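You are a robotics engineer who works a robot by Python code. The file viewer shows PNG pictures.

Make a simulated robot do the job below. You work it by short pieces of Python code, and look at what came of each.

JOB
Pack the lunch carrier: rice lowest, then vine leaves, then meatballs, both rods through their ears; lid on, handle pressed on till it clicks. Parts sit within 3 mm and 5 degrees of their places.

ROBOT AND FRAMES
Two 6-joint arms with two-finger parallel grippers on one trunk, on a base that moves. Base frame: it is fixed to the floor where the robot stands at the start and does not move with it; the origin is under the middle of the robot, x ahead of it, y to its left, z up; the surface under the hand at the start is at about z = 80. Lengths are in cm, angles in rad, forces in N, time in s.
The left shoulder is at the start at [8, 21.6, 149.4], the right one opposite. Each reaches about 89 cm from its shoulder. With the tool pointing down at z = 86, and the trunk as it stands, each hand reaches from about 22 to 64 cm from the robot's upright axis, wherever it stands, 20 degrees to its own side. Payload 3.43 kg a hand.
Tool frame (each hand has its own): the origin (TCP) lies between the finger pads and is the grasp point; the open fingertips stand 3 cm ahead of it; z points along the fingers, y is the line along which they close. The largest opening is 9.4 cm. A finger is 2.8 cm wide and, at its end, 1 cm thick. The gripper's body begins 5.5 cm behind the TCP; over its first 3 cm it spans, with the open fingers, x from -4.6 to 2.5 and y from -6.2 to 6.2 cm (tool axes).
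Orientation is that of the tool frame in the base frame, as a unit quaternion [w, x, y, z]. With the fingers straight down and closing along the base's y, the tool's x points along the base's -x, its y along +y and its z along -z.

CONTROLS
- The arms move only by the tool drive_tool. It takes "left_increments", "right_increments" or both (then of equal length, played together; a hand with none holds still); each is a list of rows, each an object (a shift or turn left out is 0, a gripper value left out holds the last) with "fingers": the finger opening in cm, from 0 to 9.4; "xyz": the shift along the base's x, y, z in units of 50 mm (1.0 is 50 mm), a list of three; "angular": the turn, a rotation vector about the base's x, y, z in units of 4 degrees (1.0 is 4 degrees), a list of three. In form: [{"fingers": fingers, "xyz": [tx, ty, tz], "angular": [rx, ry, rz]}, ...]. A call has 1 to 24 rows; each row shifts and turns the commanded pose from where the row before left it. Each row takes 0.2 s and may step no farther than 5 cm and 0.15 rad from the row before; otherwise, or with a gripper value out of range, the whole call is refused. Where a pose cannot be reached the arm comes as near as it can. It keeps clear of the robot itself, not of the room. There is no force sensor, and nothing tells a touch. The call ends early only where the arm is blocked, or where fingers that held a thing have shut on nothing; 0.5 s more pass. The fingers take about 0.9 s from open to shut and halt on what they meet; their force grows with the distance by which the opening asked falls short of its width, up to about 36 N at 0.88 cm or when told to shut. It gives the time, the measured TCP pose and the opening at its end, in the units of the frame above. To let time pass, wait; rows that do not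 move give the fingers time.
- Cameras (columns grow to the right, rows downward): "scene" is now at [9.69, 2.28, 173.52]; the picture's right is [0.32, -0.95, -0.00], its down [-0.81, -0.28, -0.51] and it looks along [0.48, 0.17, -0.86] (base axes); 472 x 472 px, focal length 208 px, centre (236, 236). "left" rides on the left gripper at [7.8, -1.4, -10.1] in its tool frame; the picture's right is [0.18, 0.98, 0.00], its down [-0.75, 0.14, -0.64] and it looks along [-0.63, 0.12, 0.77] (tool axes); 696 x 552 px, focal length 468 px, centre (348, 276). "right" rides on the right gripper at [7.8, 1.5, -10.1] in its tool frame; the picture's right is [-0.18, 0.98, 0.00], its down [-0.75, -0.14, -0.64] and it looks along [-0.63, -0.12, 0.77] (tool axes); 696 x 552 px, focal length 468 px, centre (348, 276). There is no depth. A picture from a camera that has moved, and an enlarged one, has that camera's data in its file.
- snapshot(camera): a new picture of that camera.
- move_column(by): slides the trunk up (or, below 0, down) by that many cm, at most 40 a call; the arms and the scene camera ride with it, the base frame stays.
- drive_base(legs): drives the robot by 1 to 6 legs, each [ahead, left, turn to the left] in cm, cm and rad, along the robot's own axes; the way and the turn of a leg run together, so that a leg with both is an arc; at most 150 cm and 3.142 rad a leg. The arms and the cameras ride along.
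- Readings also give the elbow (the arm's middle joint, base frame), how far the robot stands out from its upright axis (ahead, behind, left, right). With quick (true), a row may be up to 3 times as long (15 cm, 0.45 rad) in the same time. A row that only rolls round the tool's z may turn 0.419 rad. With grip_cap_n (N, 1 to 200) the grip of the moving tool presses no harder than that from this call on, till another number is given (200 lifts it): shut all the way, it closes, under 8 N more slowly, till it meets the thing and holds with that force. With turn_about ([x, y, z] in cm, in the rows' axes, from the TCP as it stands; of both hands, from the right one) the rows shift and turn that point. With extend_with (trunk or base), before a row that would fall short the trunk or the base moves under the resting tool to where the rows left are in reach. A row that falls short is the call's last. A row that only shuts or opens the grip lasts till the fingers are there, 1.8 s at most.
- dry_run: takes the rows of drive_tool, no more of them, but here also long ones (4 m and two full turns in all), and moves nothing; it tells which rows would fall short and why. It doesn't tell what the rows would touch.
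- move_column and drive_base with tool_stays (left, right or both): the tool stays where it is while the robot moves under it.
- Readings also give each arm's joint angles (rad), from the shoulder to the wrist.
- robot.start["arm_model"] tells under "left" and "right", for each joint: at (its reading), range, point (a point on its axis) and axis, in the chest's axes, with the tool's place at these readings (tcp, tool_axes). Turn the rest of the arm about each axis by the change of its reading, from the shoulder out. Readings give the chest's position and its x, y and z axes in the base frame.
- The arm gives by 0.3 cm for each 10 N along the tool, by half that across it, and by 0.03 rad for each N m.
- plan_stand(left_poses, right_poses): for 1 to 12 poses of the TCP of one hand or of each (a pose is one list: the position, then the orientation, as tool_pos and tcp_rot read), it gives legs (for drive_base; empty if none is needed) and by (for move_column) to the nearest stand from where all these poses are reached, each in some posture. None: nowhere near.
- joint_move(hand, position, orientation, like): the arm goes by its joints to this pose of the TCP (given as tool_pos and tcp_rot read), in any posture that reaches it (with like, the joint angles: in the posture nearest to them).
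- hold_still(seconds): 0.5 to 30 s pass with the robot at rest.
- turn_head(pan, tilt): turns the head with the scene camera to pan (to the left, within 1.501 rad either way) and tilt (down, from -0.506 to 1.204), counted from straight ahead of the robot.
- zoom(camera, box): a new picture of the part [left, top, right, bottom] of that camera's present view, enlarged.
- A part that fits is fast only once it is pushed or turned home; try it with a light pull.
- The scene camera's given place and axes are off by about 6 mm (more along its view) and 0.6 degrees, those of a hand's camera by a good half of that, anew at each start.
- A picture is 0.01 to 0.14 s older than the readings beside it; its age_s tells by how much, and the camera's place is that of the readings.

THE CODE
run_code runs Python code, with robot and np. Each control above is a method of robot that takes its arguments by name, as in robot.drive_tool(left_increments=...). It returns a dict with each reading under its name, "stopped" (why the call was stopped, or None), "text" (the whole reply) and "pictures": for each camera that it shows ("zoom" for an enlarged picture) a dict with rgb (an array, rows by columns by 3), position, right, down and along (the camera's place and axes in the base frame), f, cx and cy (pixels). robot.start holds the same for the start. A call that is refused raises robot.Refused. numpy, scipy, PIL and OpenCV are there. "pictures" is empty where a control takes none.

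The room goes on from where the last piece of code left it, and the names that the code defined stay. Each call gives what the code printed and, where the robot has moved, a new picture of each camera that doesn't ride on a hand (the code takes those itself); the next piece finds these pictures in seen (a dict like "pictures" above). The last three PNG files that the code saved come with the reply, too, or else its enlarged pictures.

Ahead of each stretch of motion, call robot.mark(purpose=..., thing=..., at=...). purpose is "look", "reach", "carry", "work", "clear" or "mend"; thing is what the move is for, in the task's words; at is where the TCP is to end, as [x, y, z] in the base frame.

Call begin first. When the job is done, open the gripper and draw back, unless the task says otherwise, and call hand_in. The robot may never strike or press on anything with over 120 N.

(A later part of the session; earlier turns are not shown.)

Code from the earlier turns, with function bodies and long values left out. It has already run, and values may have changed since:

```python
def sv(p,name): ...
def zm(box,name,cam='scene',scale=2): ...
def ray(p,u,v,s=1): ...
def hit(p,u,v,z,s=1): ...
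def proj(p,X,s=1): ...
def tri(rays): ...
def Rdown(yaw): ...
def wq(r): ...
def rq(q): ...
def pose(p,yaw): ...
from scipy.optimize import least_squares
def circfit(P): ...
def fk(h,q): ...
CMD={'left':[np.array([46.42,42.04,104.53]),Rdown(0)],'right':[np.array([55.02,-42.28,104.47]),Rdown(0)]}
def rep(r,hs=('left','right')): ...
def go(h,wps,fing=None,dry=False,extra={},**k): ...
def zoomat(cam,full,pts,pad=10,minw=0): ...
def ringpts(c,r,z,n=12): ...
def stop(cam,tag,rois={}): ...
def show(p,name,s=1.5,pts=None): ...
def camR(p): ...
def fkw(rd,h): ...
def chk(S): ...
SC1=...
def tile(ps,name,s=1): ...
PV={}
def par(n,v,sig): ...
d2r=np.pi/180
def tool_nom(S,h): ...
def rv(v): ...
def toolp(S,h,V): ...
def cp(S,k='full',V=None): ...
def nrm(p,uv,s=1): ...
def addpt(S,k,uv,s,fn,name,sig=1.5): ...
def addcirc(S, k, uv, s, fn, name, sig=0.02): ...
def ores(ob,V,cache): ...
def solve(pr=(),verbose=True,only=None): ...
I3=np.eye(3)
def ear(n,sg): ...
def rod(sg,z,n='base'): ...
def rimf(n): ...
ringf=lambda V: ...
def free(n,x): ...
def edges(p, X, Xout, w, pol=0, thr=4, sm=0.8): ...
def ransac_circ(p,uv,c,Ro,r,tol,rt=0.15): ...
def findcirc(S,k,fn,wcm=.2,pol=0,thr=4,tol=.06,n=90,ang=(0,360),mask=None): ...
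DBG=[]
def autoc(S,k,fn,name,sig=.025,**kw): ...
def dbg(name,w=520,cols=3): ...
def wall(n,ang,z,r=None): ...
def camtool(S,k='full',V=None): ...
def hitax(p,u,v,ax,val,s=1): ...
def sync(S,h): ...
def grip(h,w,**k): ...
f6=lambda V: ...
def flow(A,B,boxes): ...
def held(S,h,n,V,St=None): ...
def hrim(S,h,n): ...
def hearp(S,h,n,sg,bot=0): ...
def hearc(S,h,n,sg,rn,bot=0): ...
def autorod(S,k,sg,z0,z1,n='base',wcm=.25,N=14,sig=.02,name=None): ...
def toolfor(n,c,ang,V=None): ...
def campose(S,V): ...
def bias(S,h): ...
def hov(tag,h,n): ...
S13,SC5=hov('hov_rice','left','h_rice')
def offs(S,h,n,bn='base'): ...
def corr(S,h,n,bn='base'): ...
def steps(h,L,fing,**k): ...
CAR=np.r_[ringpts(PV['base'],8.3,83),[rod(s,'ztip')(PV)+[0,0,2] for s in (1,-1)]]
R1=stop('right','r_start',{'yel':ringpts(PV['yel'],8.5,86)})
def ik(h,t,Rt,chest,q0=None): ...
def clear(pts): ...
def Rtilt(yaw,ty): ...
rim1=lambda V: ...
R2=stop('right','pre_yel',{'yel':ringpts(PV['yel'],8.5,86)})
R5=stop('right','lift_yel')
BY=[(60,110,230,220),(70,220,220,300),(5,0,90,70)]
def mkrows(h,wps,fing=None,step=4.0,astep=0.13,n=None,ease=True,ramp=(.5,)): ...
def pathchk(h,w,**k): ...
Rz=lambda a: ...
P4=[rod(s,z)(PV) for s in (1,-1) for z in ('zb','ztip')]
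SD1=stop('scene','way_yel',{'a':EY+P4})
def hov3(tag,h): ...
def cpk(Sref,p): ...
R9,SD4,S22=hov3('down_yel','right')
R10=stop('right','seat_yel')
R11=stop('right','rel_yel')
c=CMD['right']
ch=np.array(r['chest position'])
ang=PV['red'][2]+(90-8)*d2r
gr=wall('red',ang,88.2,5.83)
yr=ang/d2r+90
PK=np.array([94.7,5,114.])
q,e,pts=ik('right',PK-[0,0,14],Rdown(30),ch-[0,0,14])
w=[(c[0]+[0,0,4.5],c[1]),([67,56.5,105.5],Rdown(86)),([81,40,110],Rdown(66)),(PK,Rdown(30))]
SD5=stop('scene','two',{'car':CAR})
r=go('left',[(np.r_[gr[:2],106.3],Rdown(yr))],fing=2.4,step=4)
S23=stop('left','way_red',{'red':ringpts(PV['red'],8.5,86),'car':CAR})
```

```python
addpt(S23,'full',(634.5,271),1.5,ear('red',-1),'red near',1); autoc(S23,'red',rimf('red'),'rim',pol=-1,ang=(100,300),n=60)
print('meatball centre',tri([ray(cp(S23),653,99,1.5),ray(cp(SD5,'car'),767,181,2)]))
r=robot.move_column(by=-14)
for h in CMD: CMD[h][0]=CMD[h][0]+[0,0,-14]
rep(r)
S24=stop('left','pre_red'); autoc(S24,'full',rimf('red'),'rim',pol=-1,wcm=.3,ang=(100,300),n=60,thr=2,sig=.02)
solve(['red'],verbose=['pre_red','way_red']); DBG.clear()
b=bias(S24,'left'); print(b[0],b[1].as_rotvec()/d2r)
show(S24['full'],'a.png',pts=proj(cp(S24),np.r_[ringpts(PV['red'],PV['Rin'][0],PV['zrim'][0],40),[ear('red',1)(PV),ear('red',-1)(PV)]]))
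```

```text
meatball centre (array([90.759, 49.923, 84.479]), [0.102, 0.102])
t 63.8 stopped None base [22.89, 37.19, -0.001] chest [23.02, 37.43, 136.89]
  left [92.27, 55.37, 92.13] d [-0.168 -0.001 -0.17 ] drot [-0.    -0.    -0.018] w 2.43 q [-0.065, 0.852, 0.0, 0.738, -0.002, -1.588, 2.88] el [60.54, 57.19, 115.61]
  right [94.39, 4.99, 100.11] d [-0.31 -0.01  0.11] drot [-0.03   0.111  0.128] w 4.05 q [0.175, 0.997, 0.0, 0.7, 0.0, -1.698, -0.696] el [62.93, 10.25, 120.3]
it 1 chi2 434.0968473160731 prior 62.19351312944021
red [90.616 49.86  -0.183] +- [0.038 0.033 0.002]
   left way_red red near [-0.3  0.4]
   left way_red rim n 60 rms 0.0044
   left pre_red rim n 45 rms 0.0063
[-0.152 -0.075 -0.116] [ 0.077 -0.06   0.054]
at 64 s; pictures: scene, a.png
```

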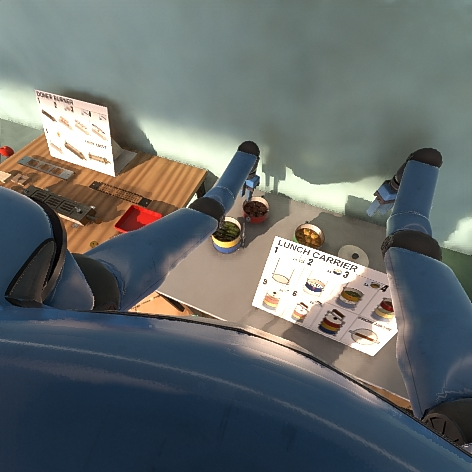

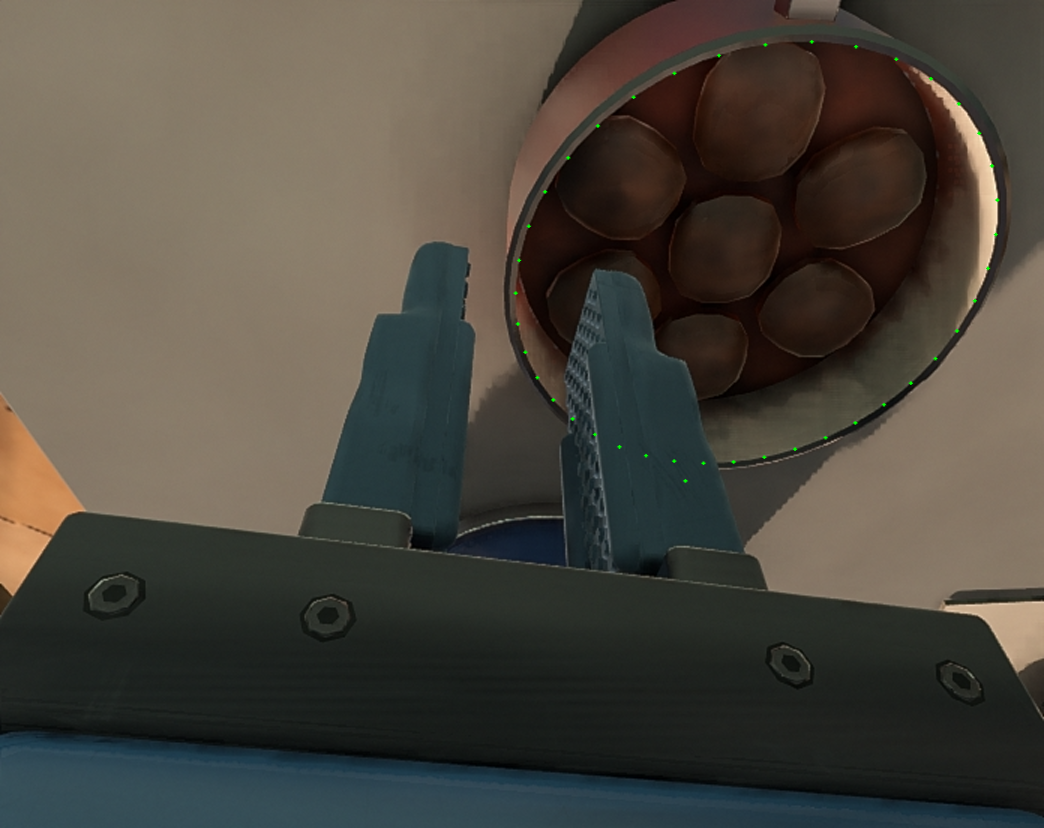

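```python
ang=PV['red'][2]+(90-8)*d2r; gr=wall('red',ang,88.2,5.85)-b[0]; yr=ang/d2r+90
go('left',[(gr,Rdown(yr))],fing=2.4,n=3,dry=True)
r=go('left',[(gr,Rdown(yr))],fing=2.4,n=4,ramp=(.4,))
S25=stop('left','at_red')
r=robot.drive_tool(left_increments=[{'fingers':0},{'fingers':0}]); rep(r,('left',))
S26=stop('left','grip_red')
robot.mark(purpose='carry',thing='meatballs tin',at=[78.0,56.0,97.6])
r=robot.move_column(by=1.5)
for h in CMD: CMD[h][0]=CMD[h][0]+[0,0,1.5]
rep(r,('left',))
S27=stop('left','lift_red'); S27['ear']=zm([560,0,686,100],'c.png','left',1.5)
BR=[(470,95,640,205),(490,215,640,310),(585,0,680,70)]
print(flow(S26['full'],S27['full'],BR))
tile([S25['full'],S26['full']],'a.png'); show(S27['full'],'b.png')
```

```text
3 every row is in reach
t 65.0 stopped None base [22.89, 37.19, -0.001] chest [23.07, 37.43, 136.88]
  left [92.45, 55.66, 88.22] d [-0.172  0.176 -0.096] drot [-0.    -0.    -0.048] w 2.43 q [-0.059, 0.922, 0.0, 0.475, -0.002, -1.395, 2.876] el [61.58, 57.19, 117.95]
t 65.9 stopped None base [22.89, 37.19, -0.001] chest [23.06, 37.43, 136.88]
  left [92.49, 55.65, 88.18] d [-0.132  0.166 -0.136] drot [-0.    -0.    -0.048] w 0.39 q [-0.059, 0.929, 0.0, 0.457, -0.002, -1.388, 2.876] el [61.99, 57.26, 118.05]
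t 66.9 stopped None base [22.89, 37.19, -0.001] chest [23.01, 37.48, 138.31]
  left [92.38, 55.62, 89.74] d [-0.242  0.136 -0.076] drot [ 0.434 -0.187  0.065] w 0.39 q [-0.063, 0.92, 0.0, 0.478, -0.007, -1.396, 2.88] el [62.03, 57.12, 119.33]
[[-0.6, -0.09, 0.88], [-0.86, -0.39, 0.94], [-0.55, 0.11, 0.88]]
at 67 s; pictures: scene, c.png, a.png, b.png
```

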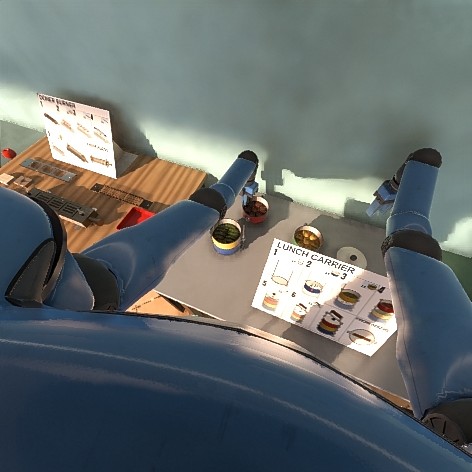

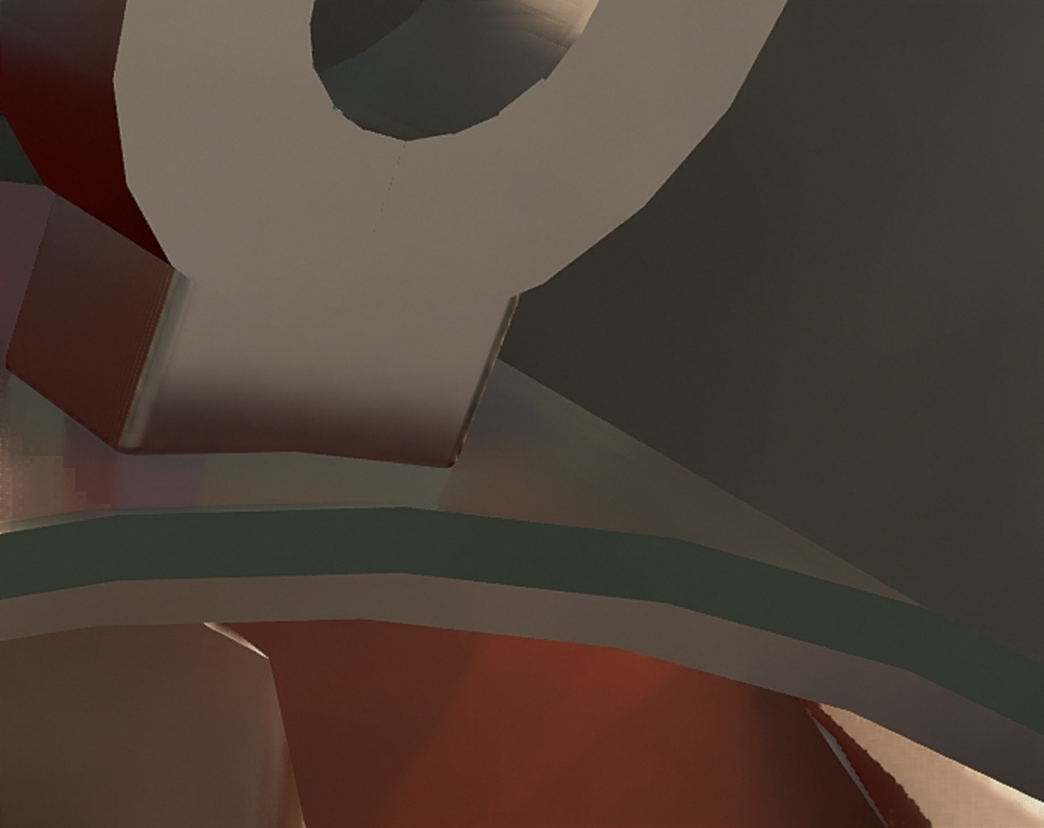

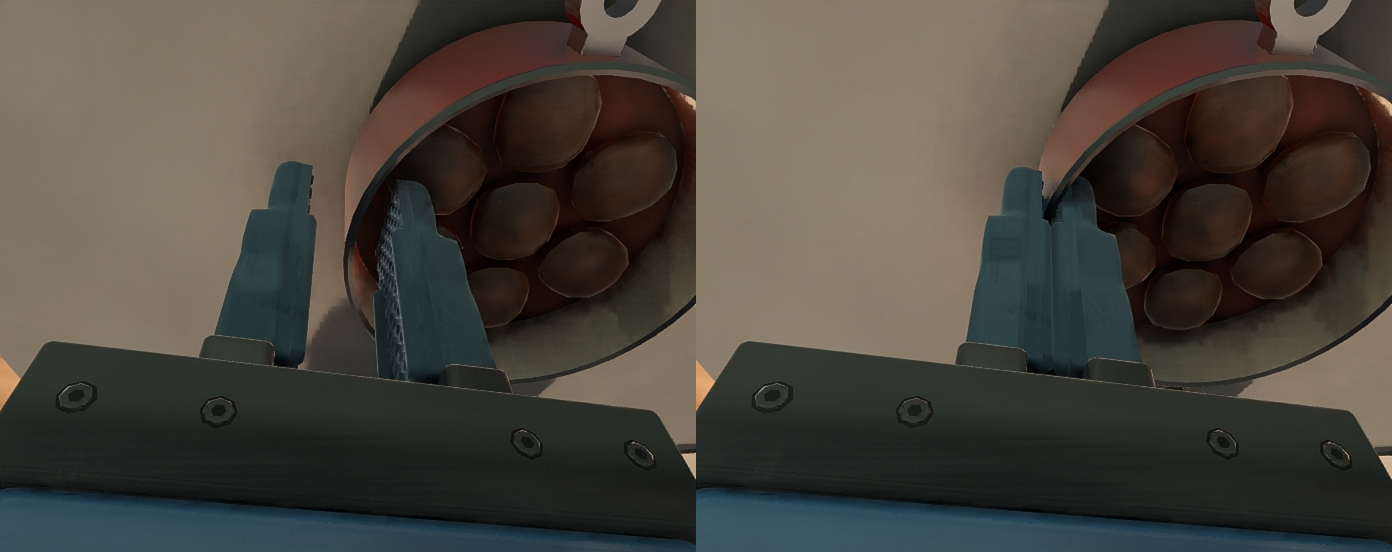

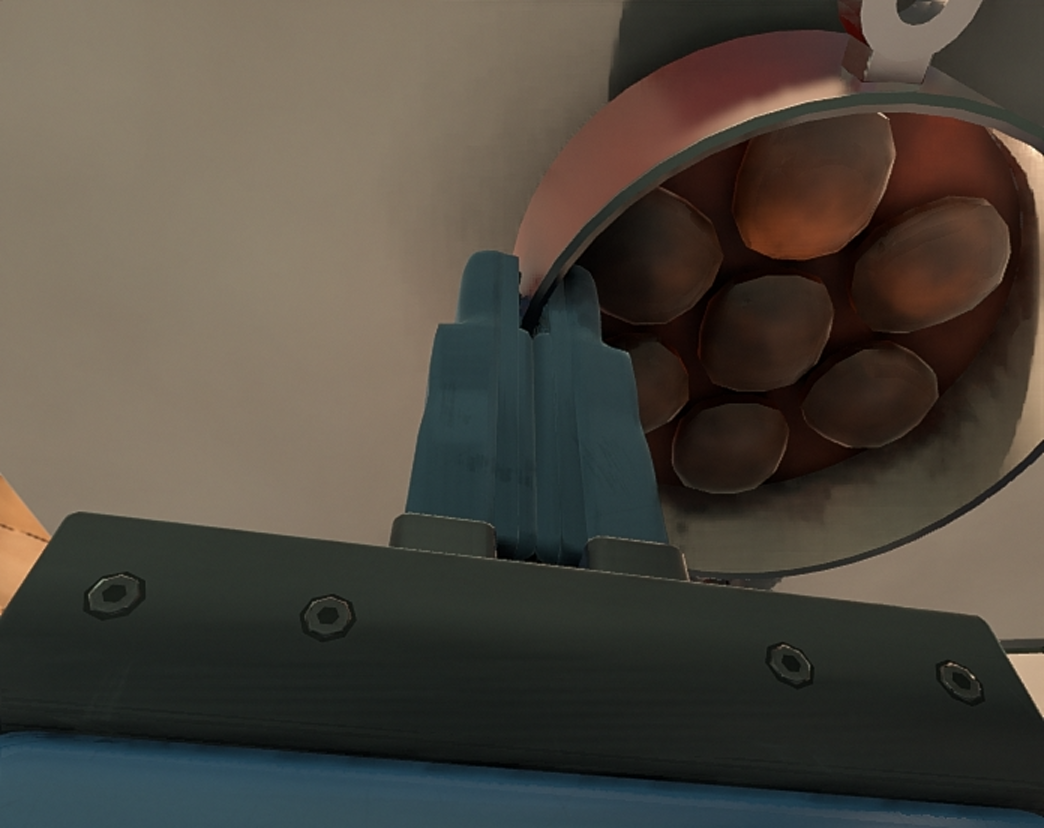

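```python
par('h_red',[0,5.85,1.2,0,0,-8*d2r],[1,1,1,.05,.05,.05])
addcirc(S27,'ear',[(310,22),(313,67),(334,106),(363,129),(406,141),(454,133),(500,114),(546,78),(584,28)],1.5,hearc(S27,'left','h_red',1,'rh'),'hole',.01)
addcirc(S27,'ear',[(124,4),(113,79),(127,184),(170,262),(543,284),(642,208),(730,107),(785,4)],1.5,hearc(S27,'left','h_red',1,'re'),'earo',.015)
addcirc(S27,'ear',[(150,624),(490,633),(735,678),(950,757)],1.5,hrim(S27,'left','h_red'),'rimz',.012)
autoc(S27,'full',hrim(S27,'left','h_red'),'rim',pol=-1,wcm=.15,thr=2,tol=.03,sig=.012,n=80,ang=(-180,-100))
autoc(S27,'full',hrim(S27,'left','h_red'),'rim2',pol=1,wcm=.07,thr=2,tol=.03,sig=.015,n=30,ang=(10,55))
par('base2',PV['base'],[.1,.1,.01]); par('zr2',91.8,1); par('yel3',PV['base'][:2],1)
rim2=lambda V:(np.array([V['yel3'][0],V['yel3'][1],V['zr2'][0]]),I3,V['Rin'][0],0)
addpt(SD5,'car',(643,370.5),2,rod(-1,'ztip','base2'),'tipR',1);addpt(SD5,'car',(263,238.5),2,rod(1,'ztip','base2'),'tipL',1);addpt(SD5,'car',(846,41),2,ear('red',1),'red far',1);addpt(SD5,'car',(691.5,287),2,ear('red',-1),'red near',1)
autoc(SD5,'car',rim2,'rim2',pol=-1,ang=(-80,90),n=40)
solve(['h_red','base','base2','zr2','yel3'],verbose=['lift_red','two']); DBG.clear()
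r=robot.move_column(by=12.5)
for h in CMD: CMD[h][0]=CMD[h][0]+[0,0,12.5]
rep(r)
S28=stop('left','up_red'); print(flow(S27['full'],S28['full'],BR))
b=bias(S28,'left'); print(b[0],b[1].as_rotvec()/d2r); b=bias(S13,'left'); print(b[0],b[1].as_rotvec()/d2r)
B=PV['base2']; zh=PV['ztip'][0]+2.0; b=bias(S28,'left'); bb=np.array([0,.1,-.2])
def tw(c,da): 
    t,Rr=toolfor('h_red',c,B[2]+np.pi+da*d2r); return t-bb,Rr
w=[tw([85,55,zh+.2],30),tw([78.5,B[1]-.25,zh+.2],0),tw([B[0],B[1],zh],0)]
print([a for a,_ in w]); go('left',w,fing=0,dry=True,step=2.5,astep=.11,ramp=(.3,.7))
```

```text
it 2 chi2 453.0184936765433 prior 63.369921458489884
h_red [ 0.041  5.79   1.155  0.007  0.005 -0.149] +- [0.027 0.03  0.223 0.002 0.003 0.002]
base [72.336 57.054  1.527] +- [0.025 0.025 0.001]
base2 [72.334 57.067  1.526] +- [0.051 0.048 0.004]
zr2 [91.63] +- [0.324]
yel3 [72.431 57.11 ] +- [0.146 0.066]
   left lift_red hole n 9 rms 0.0042
   left lift_red earo n 8 rms 0.0035
   left lift_red rimz n 4 rms 0.0095
   left lift_red rim n 79 rms 0.0056
   left lift_red rim2 n 30 rms 0.0050
   scene two tipR [0.8 0.3]
   scene two tipL [-0.8 -0.4]
   scene two red far [ 0.5 -0.2]
   scene two red near [-0.   0.5]
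   scene two rim2 n 40 rms 0.0142
t 69.1 stopped None base [22.89, 37.19, -0.001] chest [22.98, 37.37, 150.72]
  left [92.52, 55.64, 102.02] d [-0.102  0.156 -0.296] drot [0.018 0.113 0.065] w 0.39 q [-0.059, 0.923, 0.0, 0.469, -0.002, -1.395, 2.876] el [61.88, 57.45, 132.21]
  right [94.56, 5.05, 114.05] d [-0.14  0.05  0.05] drot [-0.03   0.111  0.128] w 4.05 q [0.173, 0.998, 0.0, 0.698, 0.0, -1.698, -0.696] el [63.04, 10.49, 134.28]
[[-0.15, -0.02, 0.95], [-0.18, -0.18, 0.94], [-0.49, -0.11, 0.59]]
[-0.167  0.157 -0.292] [0.085 0.159 0.1  ]
[ 0.014  0.11  -0.071] [-0.038  0.077  0.454]
[array([ 90.474,  56.811, 103.479]), array([ 84.196,  55.634, 103.479]), array([ 78.031,  55.884, 103.279])]
18 every row is in reach
at 69 s; pictures: scene
```

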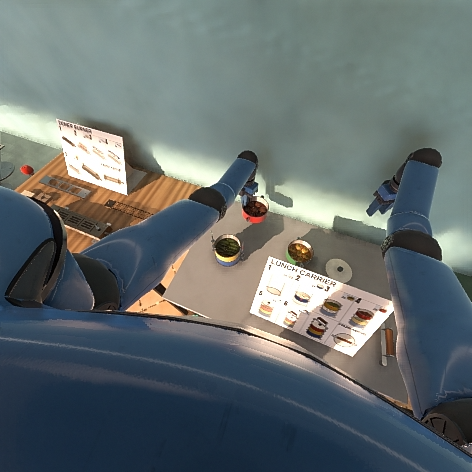

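```python
w=[(a,Rz(-.35)*b_) for a,b_ in w]
r=go('left',w,fing=0,step=2.5,astep=.11,ramp=(.3,.7))
S29=stop('left','hov_red'); SD6=stop('scene','hov_red',{'R':[rod(-1,'ztip')(PV)]}); SD6['same']=SD1
print(flow(S27['full'],S29['full'],BR)); offs(S29,'left','h_red','base2')
pp=[rod(-1,'ztip','base2')(PV),rod(-1,'zb','base2')(PV),hearp(S29,'left','h_red',1)(PV),PV['cTL']]; print(proj(cp(SD6,'R'),pp,2))
show(SD6['R'],'a.png',2); show(S29['full'],'b.png')
```

```text
t 73.2 stopped None base [22.89, 37.19, -0.001] chest [22.98, 37.38, 150.72]
  left [77.93, 56.12, 103.15] d [-0.101  0.236 -0.129] drot [-0.242 -0.27   0.506] w 0.39 q [-0.066, 0.346, 0.0, 1.524, 0.002, -1.871, 1.442] el [46.7, 57.98, 117.9]
[[-0.19, -0.27, 0.83], [-0.23, -0.26, 0.9], [-7.34, -1.19, 0.34]]
rod -1 ear-tip [-0.083  0.061  0.61 ]
rod 1 ear-tip [-0.127  0.063  0.518]
tilt [-0.251  0.377]
[[460.746 455.33 ]
 [448.279 657.847]
 [459.326 436.627]
 [775.389 627.147]]
at 73 s; pictures: scene, a.png, b.png
```

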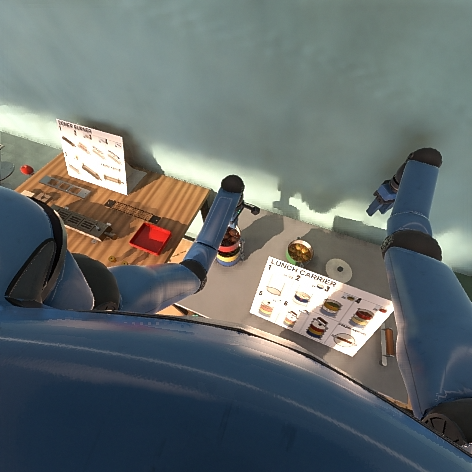

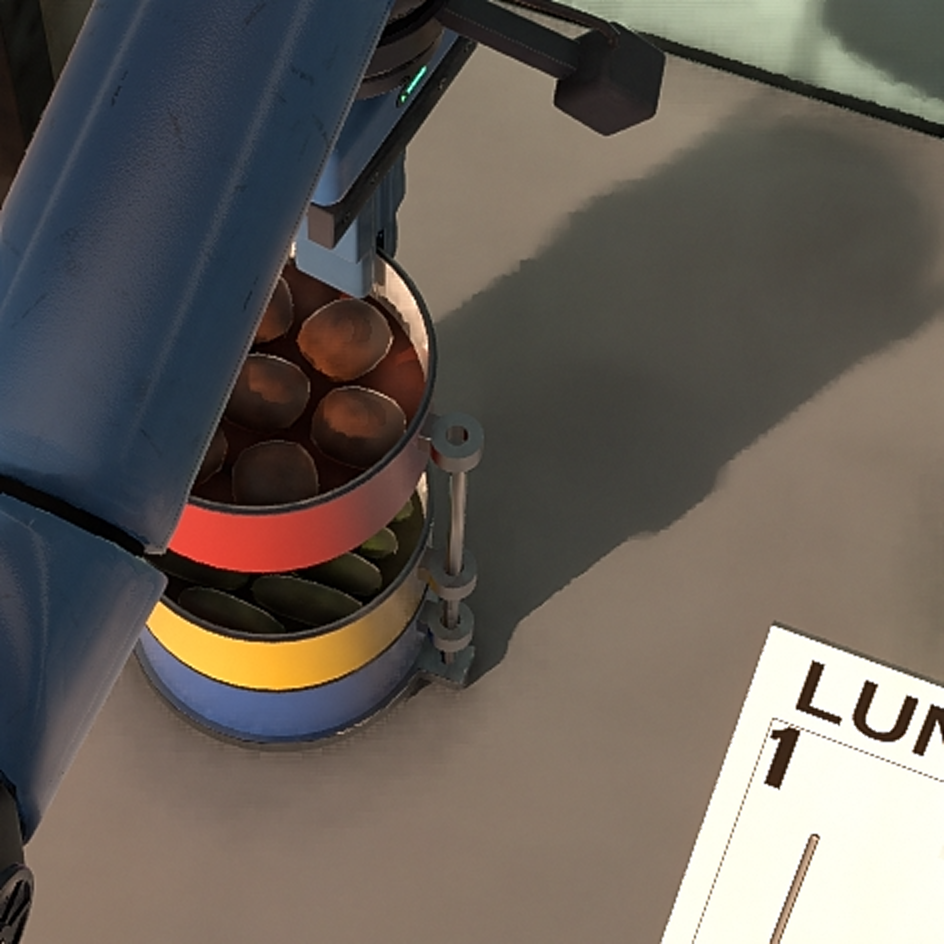

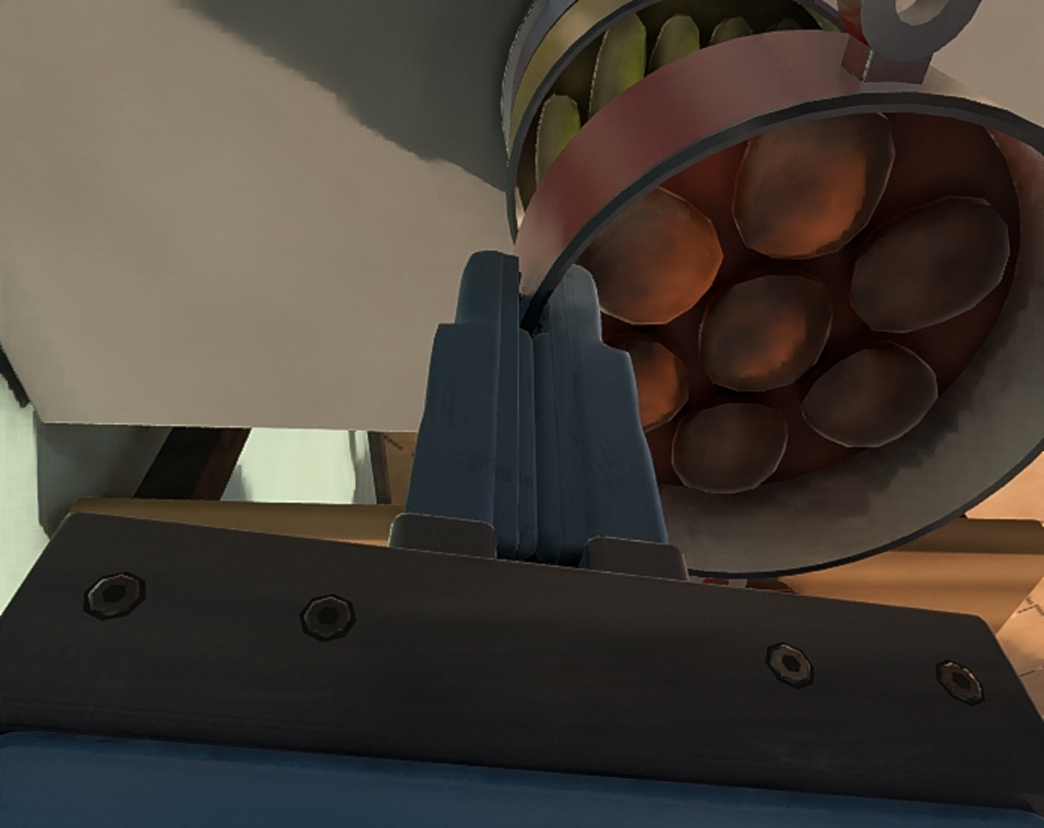

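```python
addpt(SD6,'R',(457.5,435),2,hearp(S29,'left','h_red',1),'ear',1); addpt(SD6,'R',(773,625),2,free('cTL',0),'cTL',1.2)
autorod(SD6,'R',-1,92.5,97.5,n='base2')
solve(['base2','h_red'],verbose=['hov_red']); DBG.clear(); offs(S29,'left','h_red','base2')
B=PV['base2']; tg,Rg=toolfor('h_red',[B[0],B[1],PV['ztip'][0]+1.75],B[2]+np.pi)
b=bias(S29,'left'); tc,Rc=tg-b[0],b[1].inv()*Rg; print(tc-CMD['left'][0])
assert np.abs(tc-CMD['left'][0])[:2].max()<.3
r=go('left',[(tc,Rc),(tc+[0,0,-1.1],Rc)],fing=0,step=.35,astep=.008,ease=False)
S30=stop('left','in_red'); SD7=stop('scene','in_red',{'R':[rod(-1,'ztip')(PV)]}); SD7['same']=SD1
print(flow(S29['full'],S30['full'],BR)); offs(S30,'left','h_red','base2')
show(SD7['R'],'a.png',2); show(S30['full'],'b.png')
```

```text
hov_red rod-1 [-0.06 -0.07 -0.06 -0.05 -0.04 -0.03 -0.02 -0.07 -0.06 -0.05 -0.04  0.
  0.02  0.03] 52.0
it 1 chi2 459.1072111220245 prior 64.41624104726588
base2 [72.342 57.022  1.527] +- [0.05  0.038 0.004]
h_red [ 0.037  5.792  1.156  0.007  0.005 -0.149] +- [0.027 0.029 0.222 0.002 0.002 0.002]
   scene hov_red ear [0.3 0.1]
   scene hov_red cTL [0.6 0.2]
   scene hov_red rod-1 n 13 rms 0.0003
rod -1 ear-tip [-0.1    0.144  0.612]
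rod 1 ear-tip [-0.128  0.145  0.522]
tilt [-0.247  0.368]
[ 0.123 -0.172 -0.344]
t 74.5 stopped None base [22.89, 37.2, -0.001] chest [22.94, 37.38, 150.72]
  left [78.09, 55.89, 101.68] d [-0.064  0.178 -0.155] drot [-0.169 -0.152  0.387] w 0.39 q [-0.075, 0.347, 0.0, 1.473, -0.009, -1.829, 1.443] el [46.39, 57.99, 118.16]
[[-0.03, -0.19, 0.96], [0.15, -0.15, 0.96], [-0.33, -0.24, 0.53]]
rod -1 ear-tip [-0.013 -0.065 -0.929]
rod 1 ear-tip [ 0.018 -0.066 -0.872]
tilt [ 0.1   -0.231]
at 74 s; pictures: scene, a.png, b.png
```

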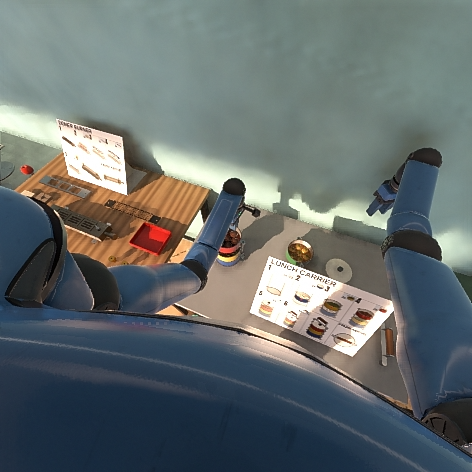

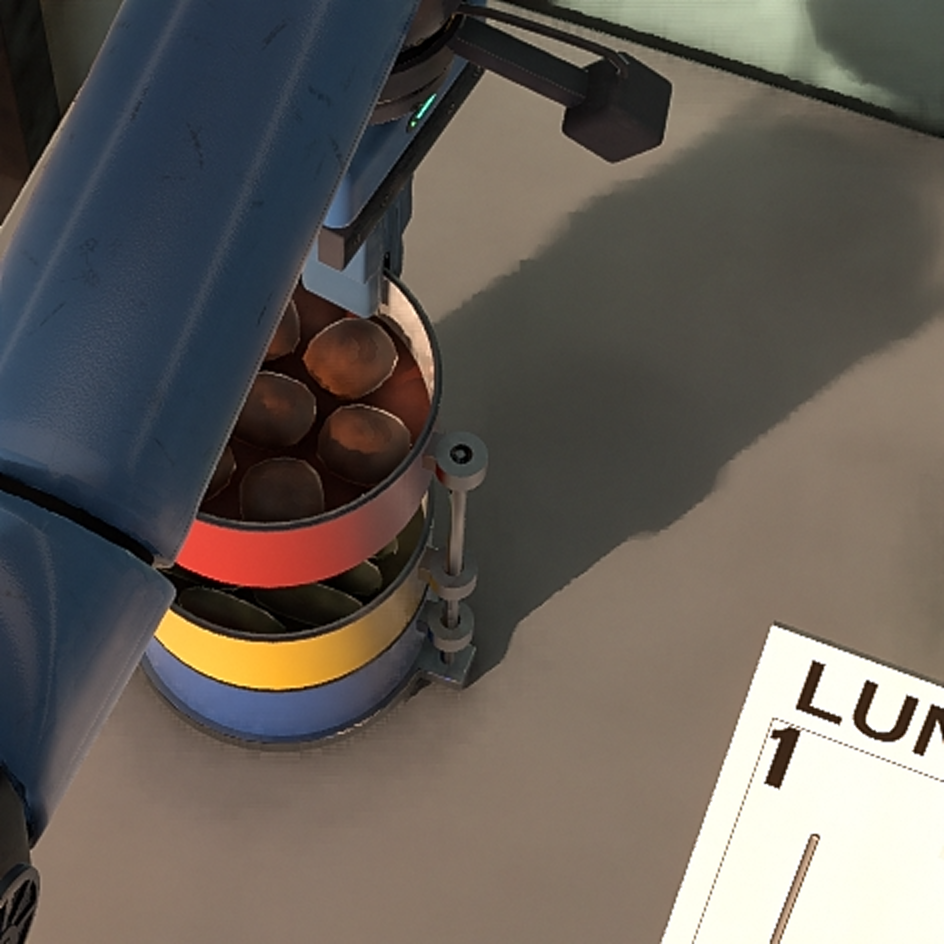

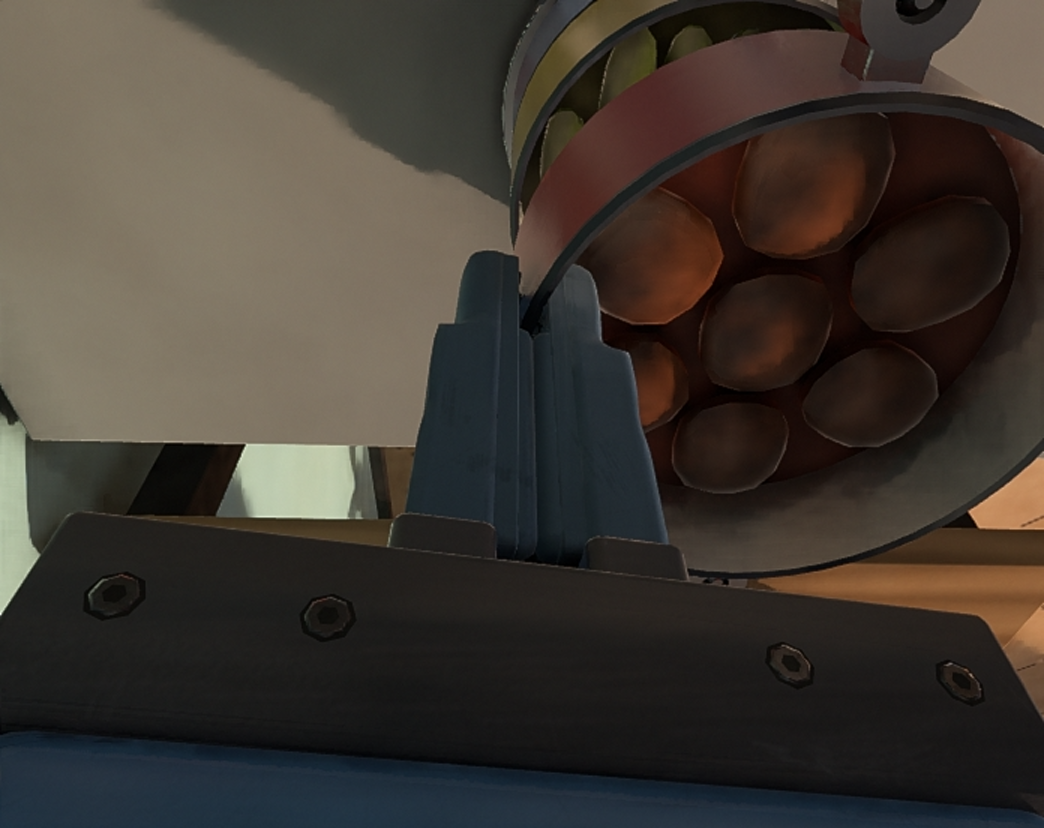

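```python
zr=held(S30,'left','h_red',PV)[0][2]; D=zr-(PV['zr1'][0]+2*4.48); print(zr,PV['zr1'],D)
a=np.array([.5,1,1.1,.9,.5,.25,.1]); a*=D/a.sum()
r=steps('left',[[0,0,-x] for x in a],0)
S31=stop('left','down_red'); SD8=stop('scene','down_red',{'R':[rod(-1,'ztip')(PV)]}); SD8['same']=SD1
print(flow(S30['full'],S31['full'],BR)); offs(S31,'left','h_red','base2'); print(held(S31,'left','h_red',PV)[0])
show(SD8['R'],'a.png',2); show(S31['full'],'b.png')
```

```text
100.5604108539412 [87.321] 4.2795221259211615
t 76.0 stopped None base [22.9, 37.2, -0.001] chest [22.97, 37.39, 150.72]
  left [77.86, 55.86, 97.49] d [-0.294  0.148 -0.065] drot [-0.258 -0.223  0.298] w 0.39 q [-0.075, 0.335, 0.0, 1.36, -0.009, -1.7, 1.443] el [46.31, 57.76, 117.6]
[[0.07, 0.16, 0.98], [-0.05, 0.16, 0.98], [-0.36, 0.56, 0.25]]
rod -1 ear-tip [-0.088 -0.058 -5.139]
rod 1 ear-tip [-0.035 -0.061 -5.096]
tilt [-0.028 -0.17 ]
[72.28  56.959 96.343]
at 76 s; pictures: scene, a.png, b.png
```

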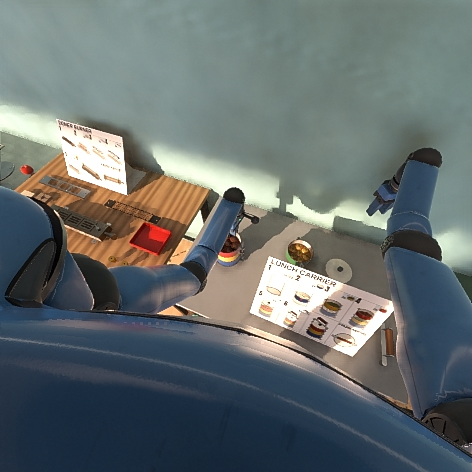

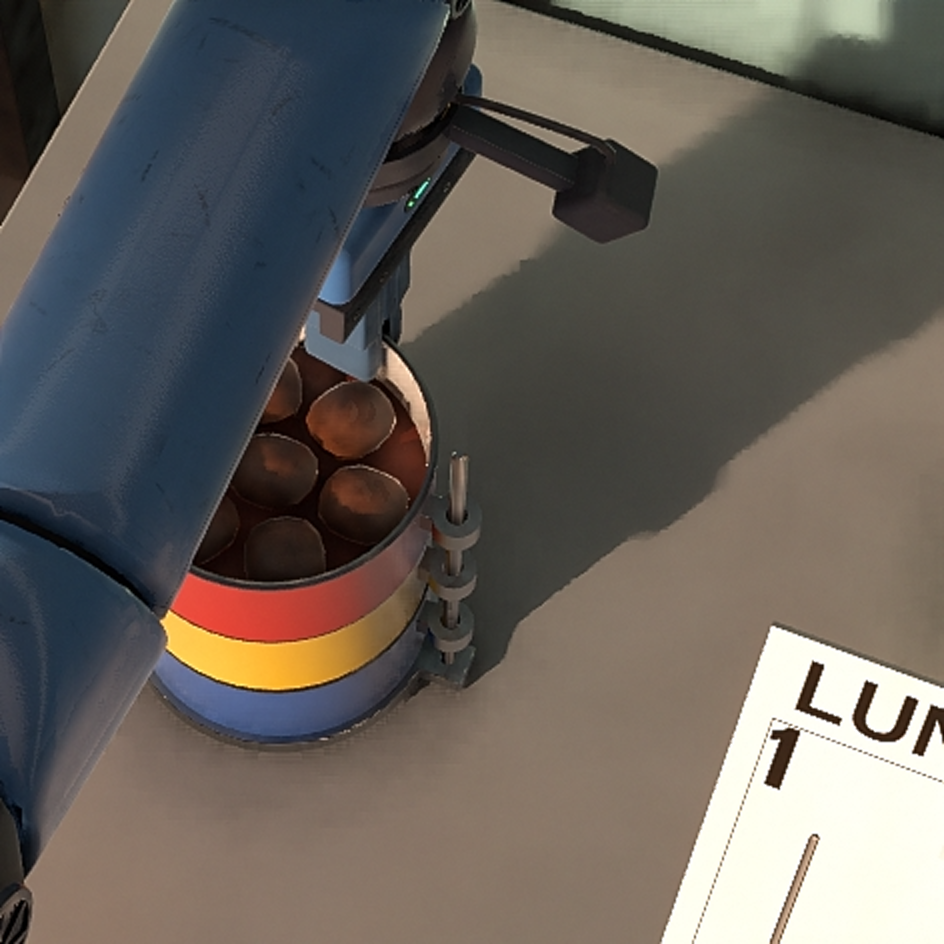

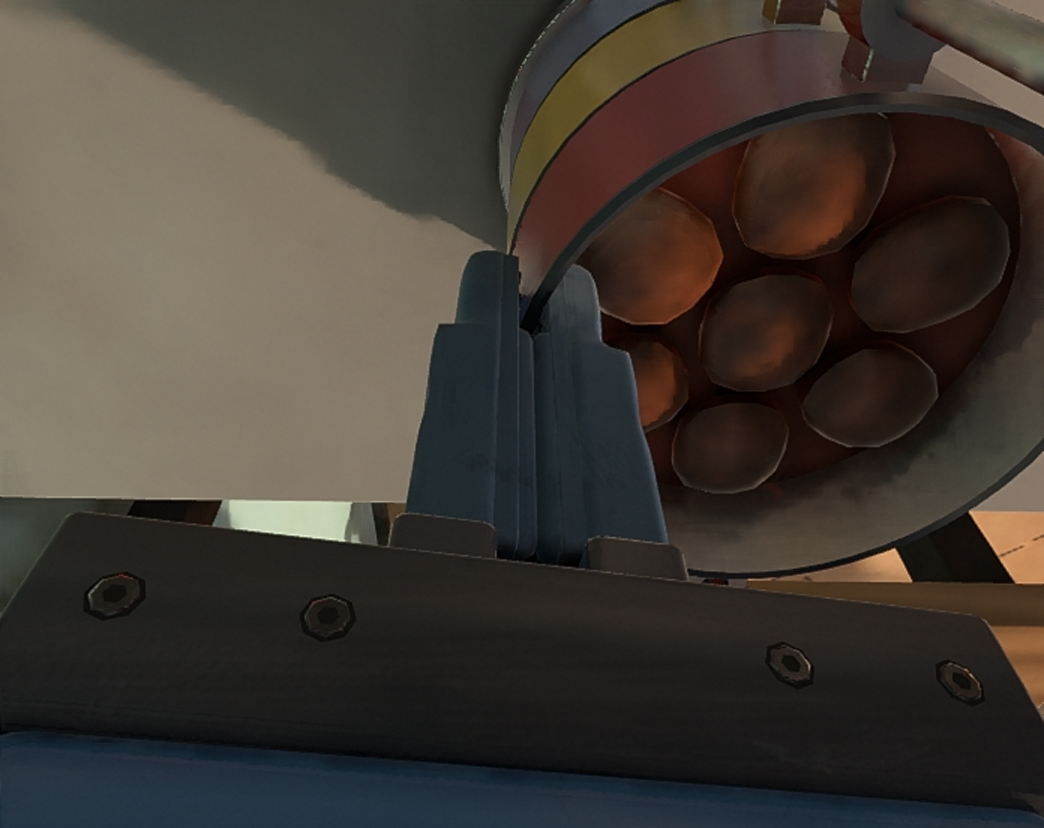

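```python
r=steps('left',[[0,0,-.12]],0)
S32=stop('left','seat_red')
robot.mark(purpose='clear',thing='meatballs tin',at=[85,78.5,114])
r=grip('left',2.4)
S33=stop('left','rel_red'); print(flow(S32['full'],S33['full'],BR))
c=CMD['left']
w=[(c[0]+[0,0,4.5],c[1]),([80.5,60,108],Rdown(97)),([85,78.5,114],Rdown(184))]
go('left',w,fing=2.4,dry=True,astep=.12)
r=go('left',w,fing=2.4,astep=.12)
S34=stop('left','park3',{'R':[rod(-1,'ztip')(PV)],'L':[rod(1,'ztip')(PV)],'car':CAR})
SD9=stop('scene','three',{'car':CAR,'han':[[66,-13,82],[48,-13,82],[58,-13,89]]}); SD9['same']=SD1
show(SD9['car'],'a.png',2); tile([S34['L'],S34['R'],S34['car'],R5['full']],'b.png'); show(SD9['han'],'c.png',2)
# lid geometry
par('lid',[81.3,5.4,83.0],3); par('Rl',5.95,1)
lidf=lambda V:(V['lid'],I3,V['Rl'][0],0)
addcirc(R1,'full',[(660,2),(630,65),(621,120),(640,185),(690,225),(735,233),(830,195),(880,135),(910,55),(900,3)],1.5,lidf,'lid',.04)
addcirc(R2,'full',[(1040,146),(975,137),(900,150),(820,190),(750,260),(716,350),(745,432),(850,473),(950,453),(1040,403)],1.5,lidf,'lid',.04)
addcirc(SC1,'lid',[(470,357),(400,380),(355,465),(375,545),(620,637),(677,540),(650,450),(570,382)],2,lidf,'lid',.04)
solve(['lid','Rl','knob','zrim'],verbose=False)
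p5=cp(R5); k=PV['knob']
print('knob r',[np.linalg.norm(hit(p5,*a,k[2],1.5)[:2]-k[:2]) for a in [(927,417),(1022,400),(965,443),(980,383)]])
print('knob bottom',[least_squares(lambda z:np.linalg.norm(hit(p5,*a,z[0],1.5)[:2]-k[:2])-1.1,[83]).x for a in [(965,353),(935,361)]])
```

```text
t 76.5 stopped None base [22.89, 37.2, -0.001] chest [23.02, 37.39, 150.8]
  left [77.88, 55.86, 97.47] d [-0.274  0.148  0.035] drot [-0.403 -0.045  0.139] w 0.39 q [-0.073, 0.339, 0.0, 1.351, -0.005, -1.7, 1.442] el [46.27, 58.11, 117.74]
t 77.8 stopped None base [22.89, 37.19, -0.001] chest [23.04, 37.36, 150.8]
  left [77.93, 55.77, 97.4] d [-0.224  0.058 -0.035] drot [-0.17  -0.15   0.137] w 2.4 q [-0.075, 0.339, 0.0, 1.351, -0.009, -1.698, 1.442] el [46.27, 58.11, 117.74]
[[0.55, 0.64, 0.93], [0.58, -0.19, 0.95], [1.32, 1.08, 0.93]]
18 every row is in reach
t 82.4 stopped None base [22.89, 37.19, -0.001] chest [23.06, 37.4, 150.8]
  left [85.03, 78.69, 113.99] d [ 0.03  0.19 -0.01] drot [0.115 0.004 0.013] w 2.4 q [0.342, 0.723, 0.0, 1.232, -0.002, -1.953, 2.864] el [56.01, 68.36, 126.03]
it 2 chi2 534.5546283594589 prior 66.59094276731938
lid [81.312  5.413 82.966] +- [0.056 0.046 0.227]
Rl [6.011] +- [0.011]
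knob [81.374  5.417 85.127] +- [0.062 0.055 0.23 ]
zrim [86.999] +- [0.221]
   right r_start lid n 10 rms 0.0903
knob r [np.float64(1.2456722822916781), np.float64(1.1811979775417514), np.float64(1.0805098789609489), np.float64(0.9911449784321353)]
knob bottom [array([82.335]), array([83.817])]
at 82 s; pictures: scene, a.png, b.png, c.png
```

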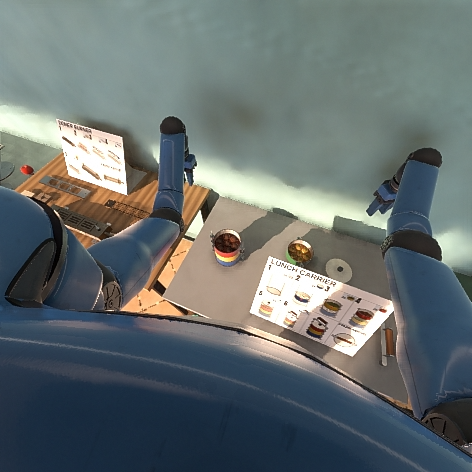

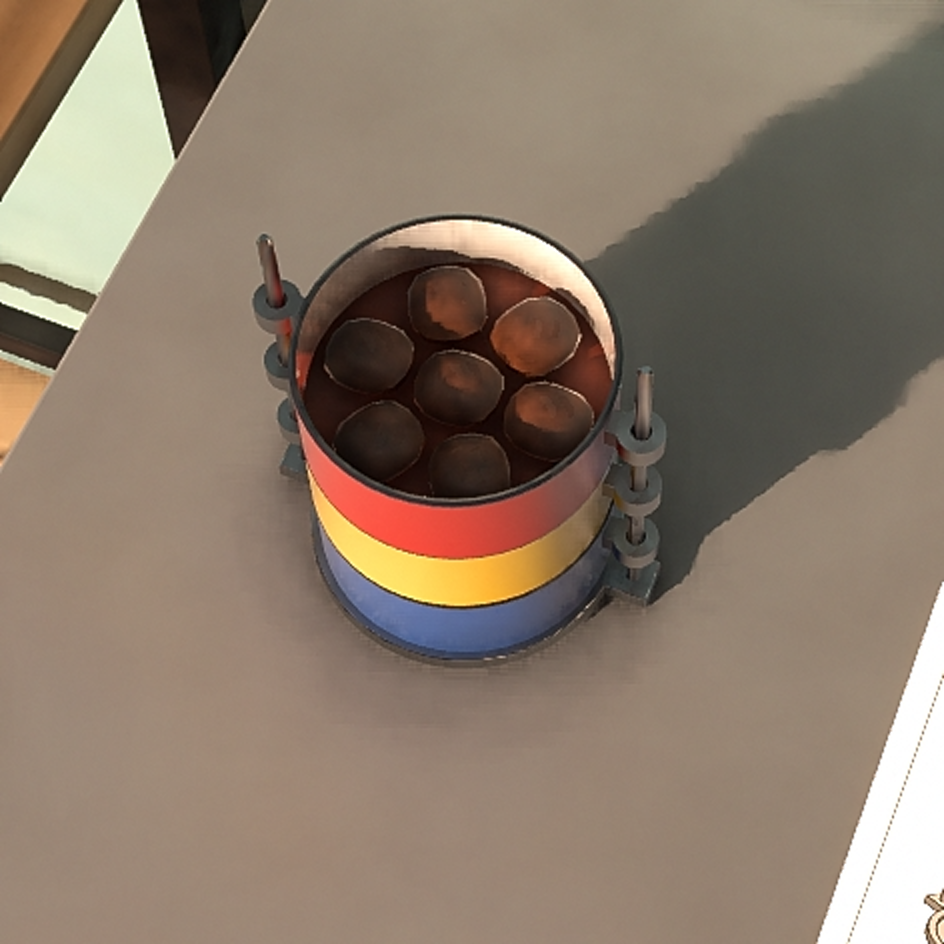

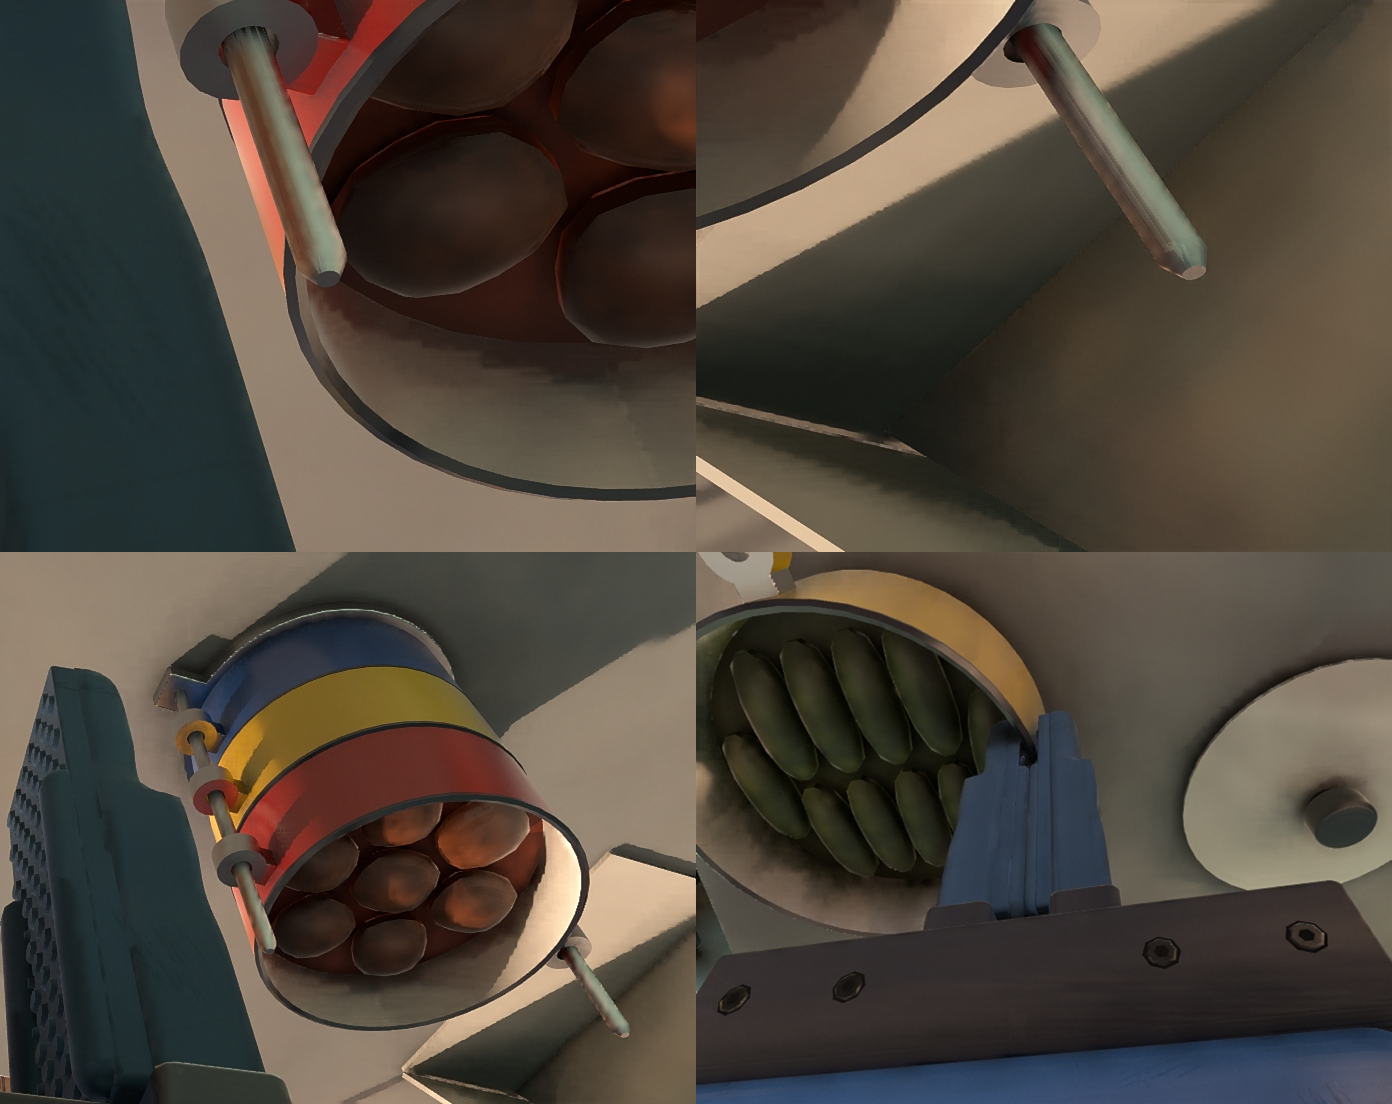

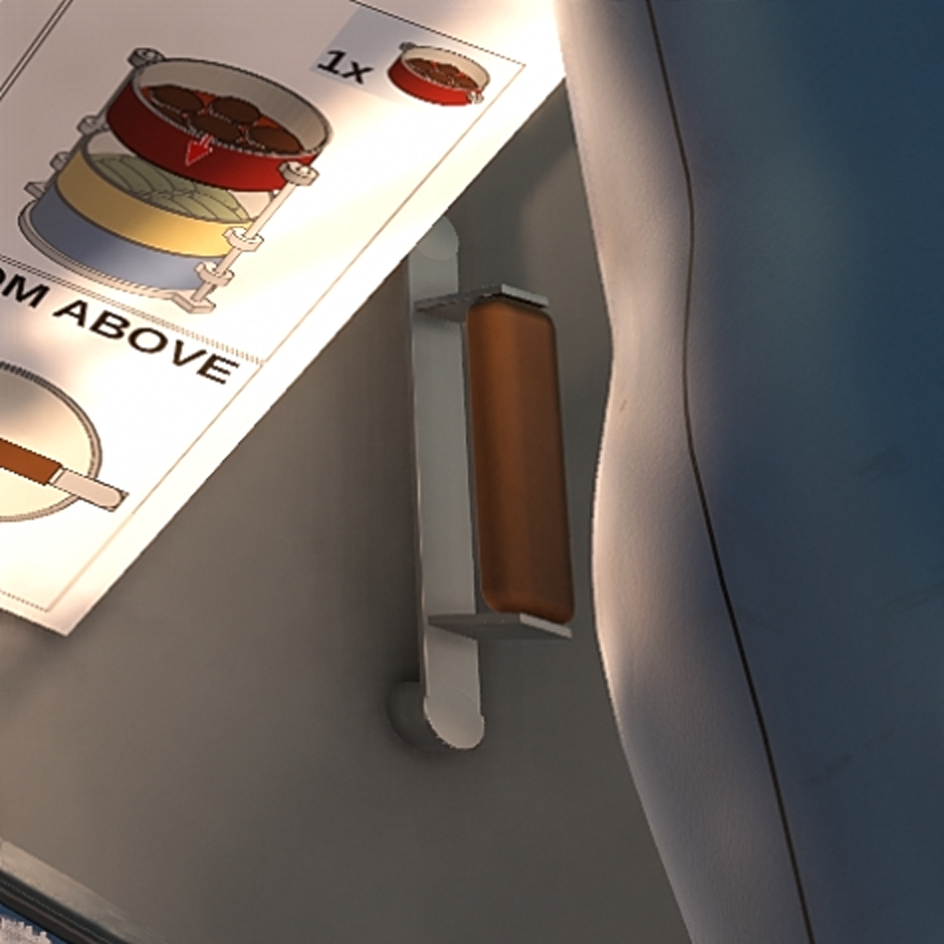

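```python
autoc(R1,'full',lidf,'lid',pol=-1,wcm=.25,sig=.03); DBG.clear()
par('base3',PV['base2'],[.1,.1,.01]); par('zr3',96.3,1); par('red3',PV['base'][:2],1)
rim3=lambda V:(np.array([V['red3'][0],V['red3'][1],V['zr3'][0]]),I3,V['Rin'][0],0)
addpt(S34,'L',(328,279),1,rod(1,'ztip','base3'),'tipL',1.5); addpt(S34,'R',(1194-696,272.5),1,rod(-1,'ztip','base3'),'tipR',1.5)
addpt(SD9,'car',(646,370),2,rod(-1,'ztip','base3'),'tipR',1);addpt(SD9,'car',(264.5,238),2,rod(1,'ztip','base3'),'tipL',1)
autoc(S34,'car',rim3,'rim3',pol=-1,ang=(140,300),n=50); autoc(SD9,'car',rim3,'rim3',pol=-1,ang=(-60,100),n=50); autoc(S33,'full',rim3,'rim3',pol=-1,ang=(60,170),n=50,thr=2); DBG.clear()
solve(['lid','knob','base3','red3','zr3','ztip'],verbose=False)
K=np.r_[(PV['knob'][:2]+PV['lid'][:2])/2,0]
for yw in (30,):
    w=[(K+[2.5,0,97],Rdown(yw)),(K+[0,0,90],Rdown(yw))]
    pathchk('right',w+[(K+[0,0,86.35],Rdown(yw))],step=3); go('right',w+[(K+[0,0,86.35],Rdown(yw))],fing=4,dry=True,step=3)
```

```text
it 1 chi2 494.30728492830735 prior 66.59220684842478
lid [81.314  5.421 82.953] +- [0.055 0.045 0.222]
knob [81.346  5.397 85.117] +- [0.062 0.054 0.225]
base3 [72.392 57.048  1.527] +- [0.044 0.047 0.002]
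red3 [72.329 57.016] +- [0.045 0.046]
zr3 [96.302] +- [0.216]
ztip [99.966] +- [0.215]
12 [21.88, 20.17, 17.6, 15.66, 14.06, 12.63, 11.29, 9.97, 8.62, 7.15, 5.96, 5.59, 5.87]
12 every row is in reach
at 82 s; pictures: scene
```

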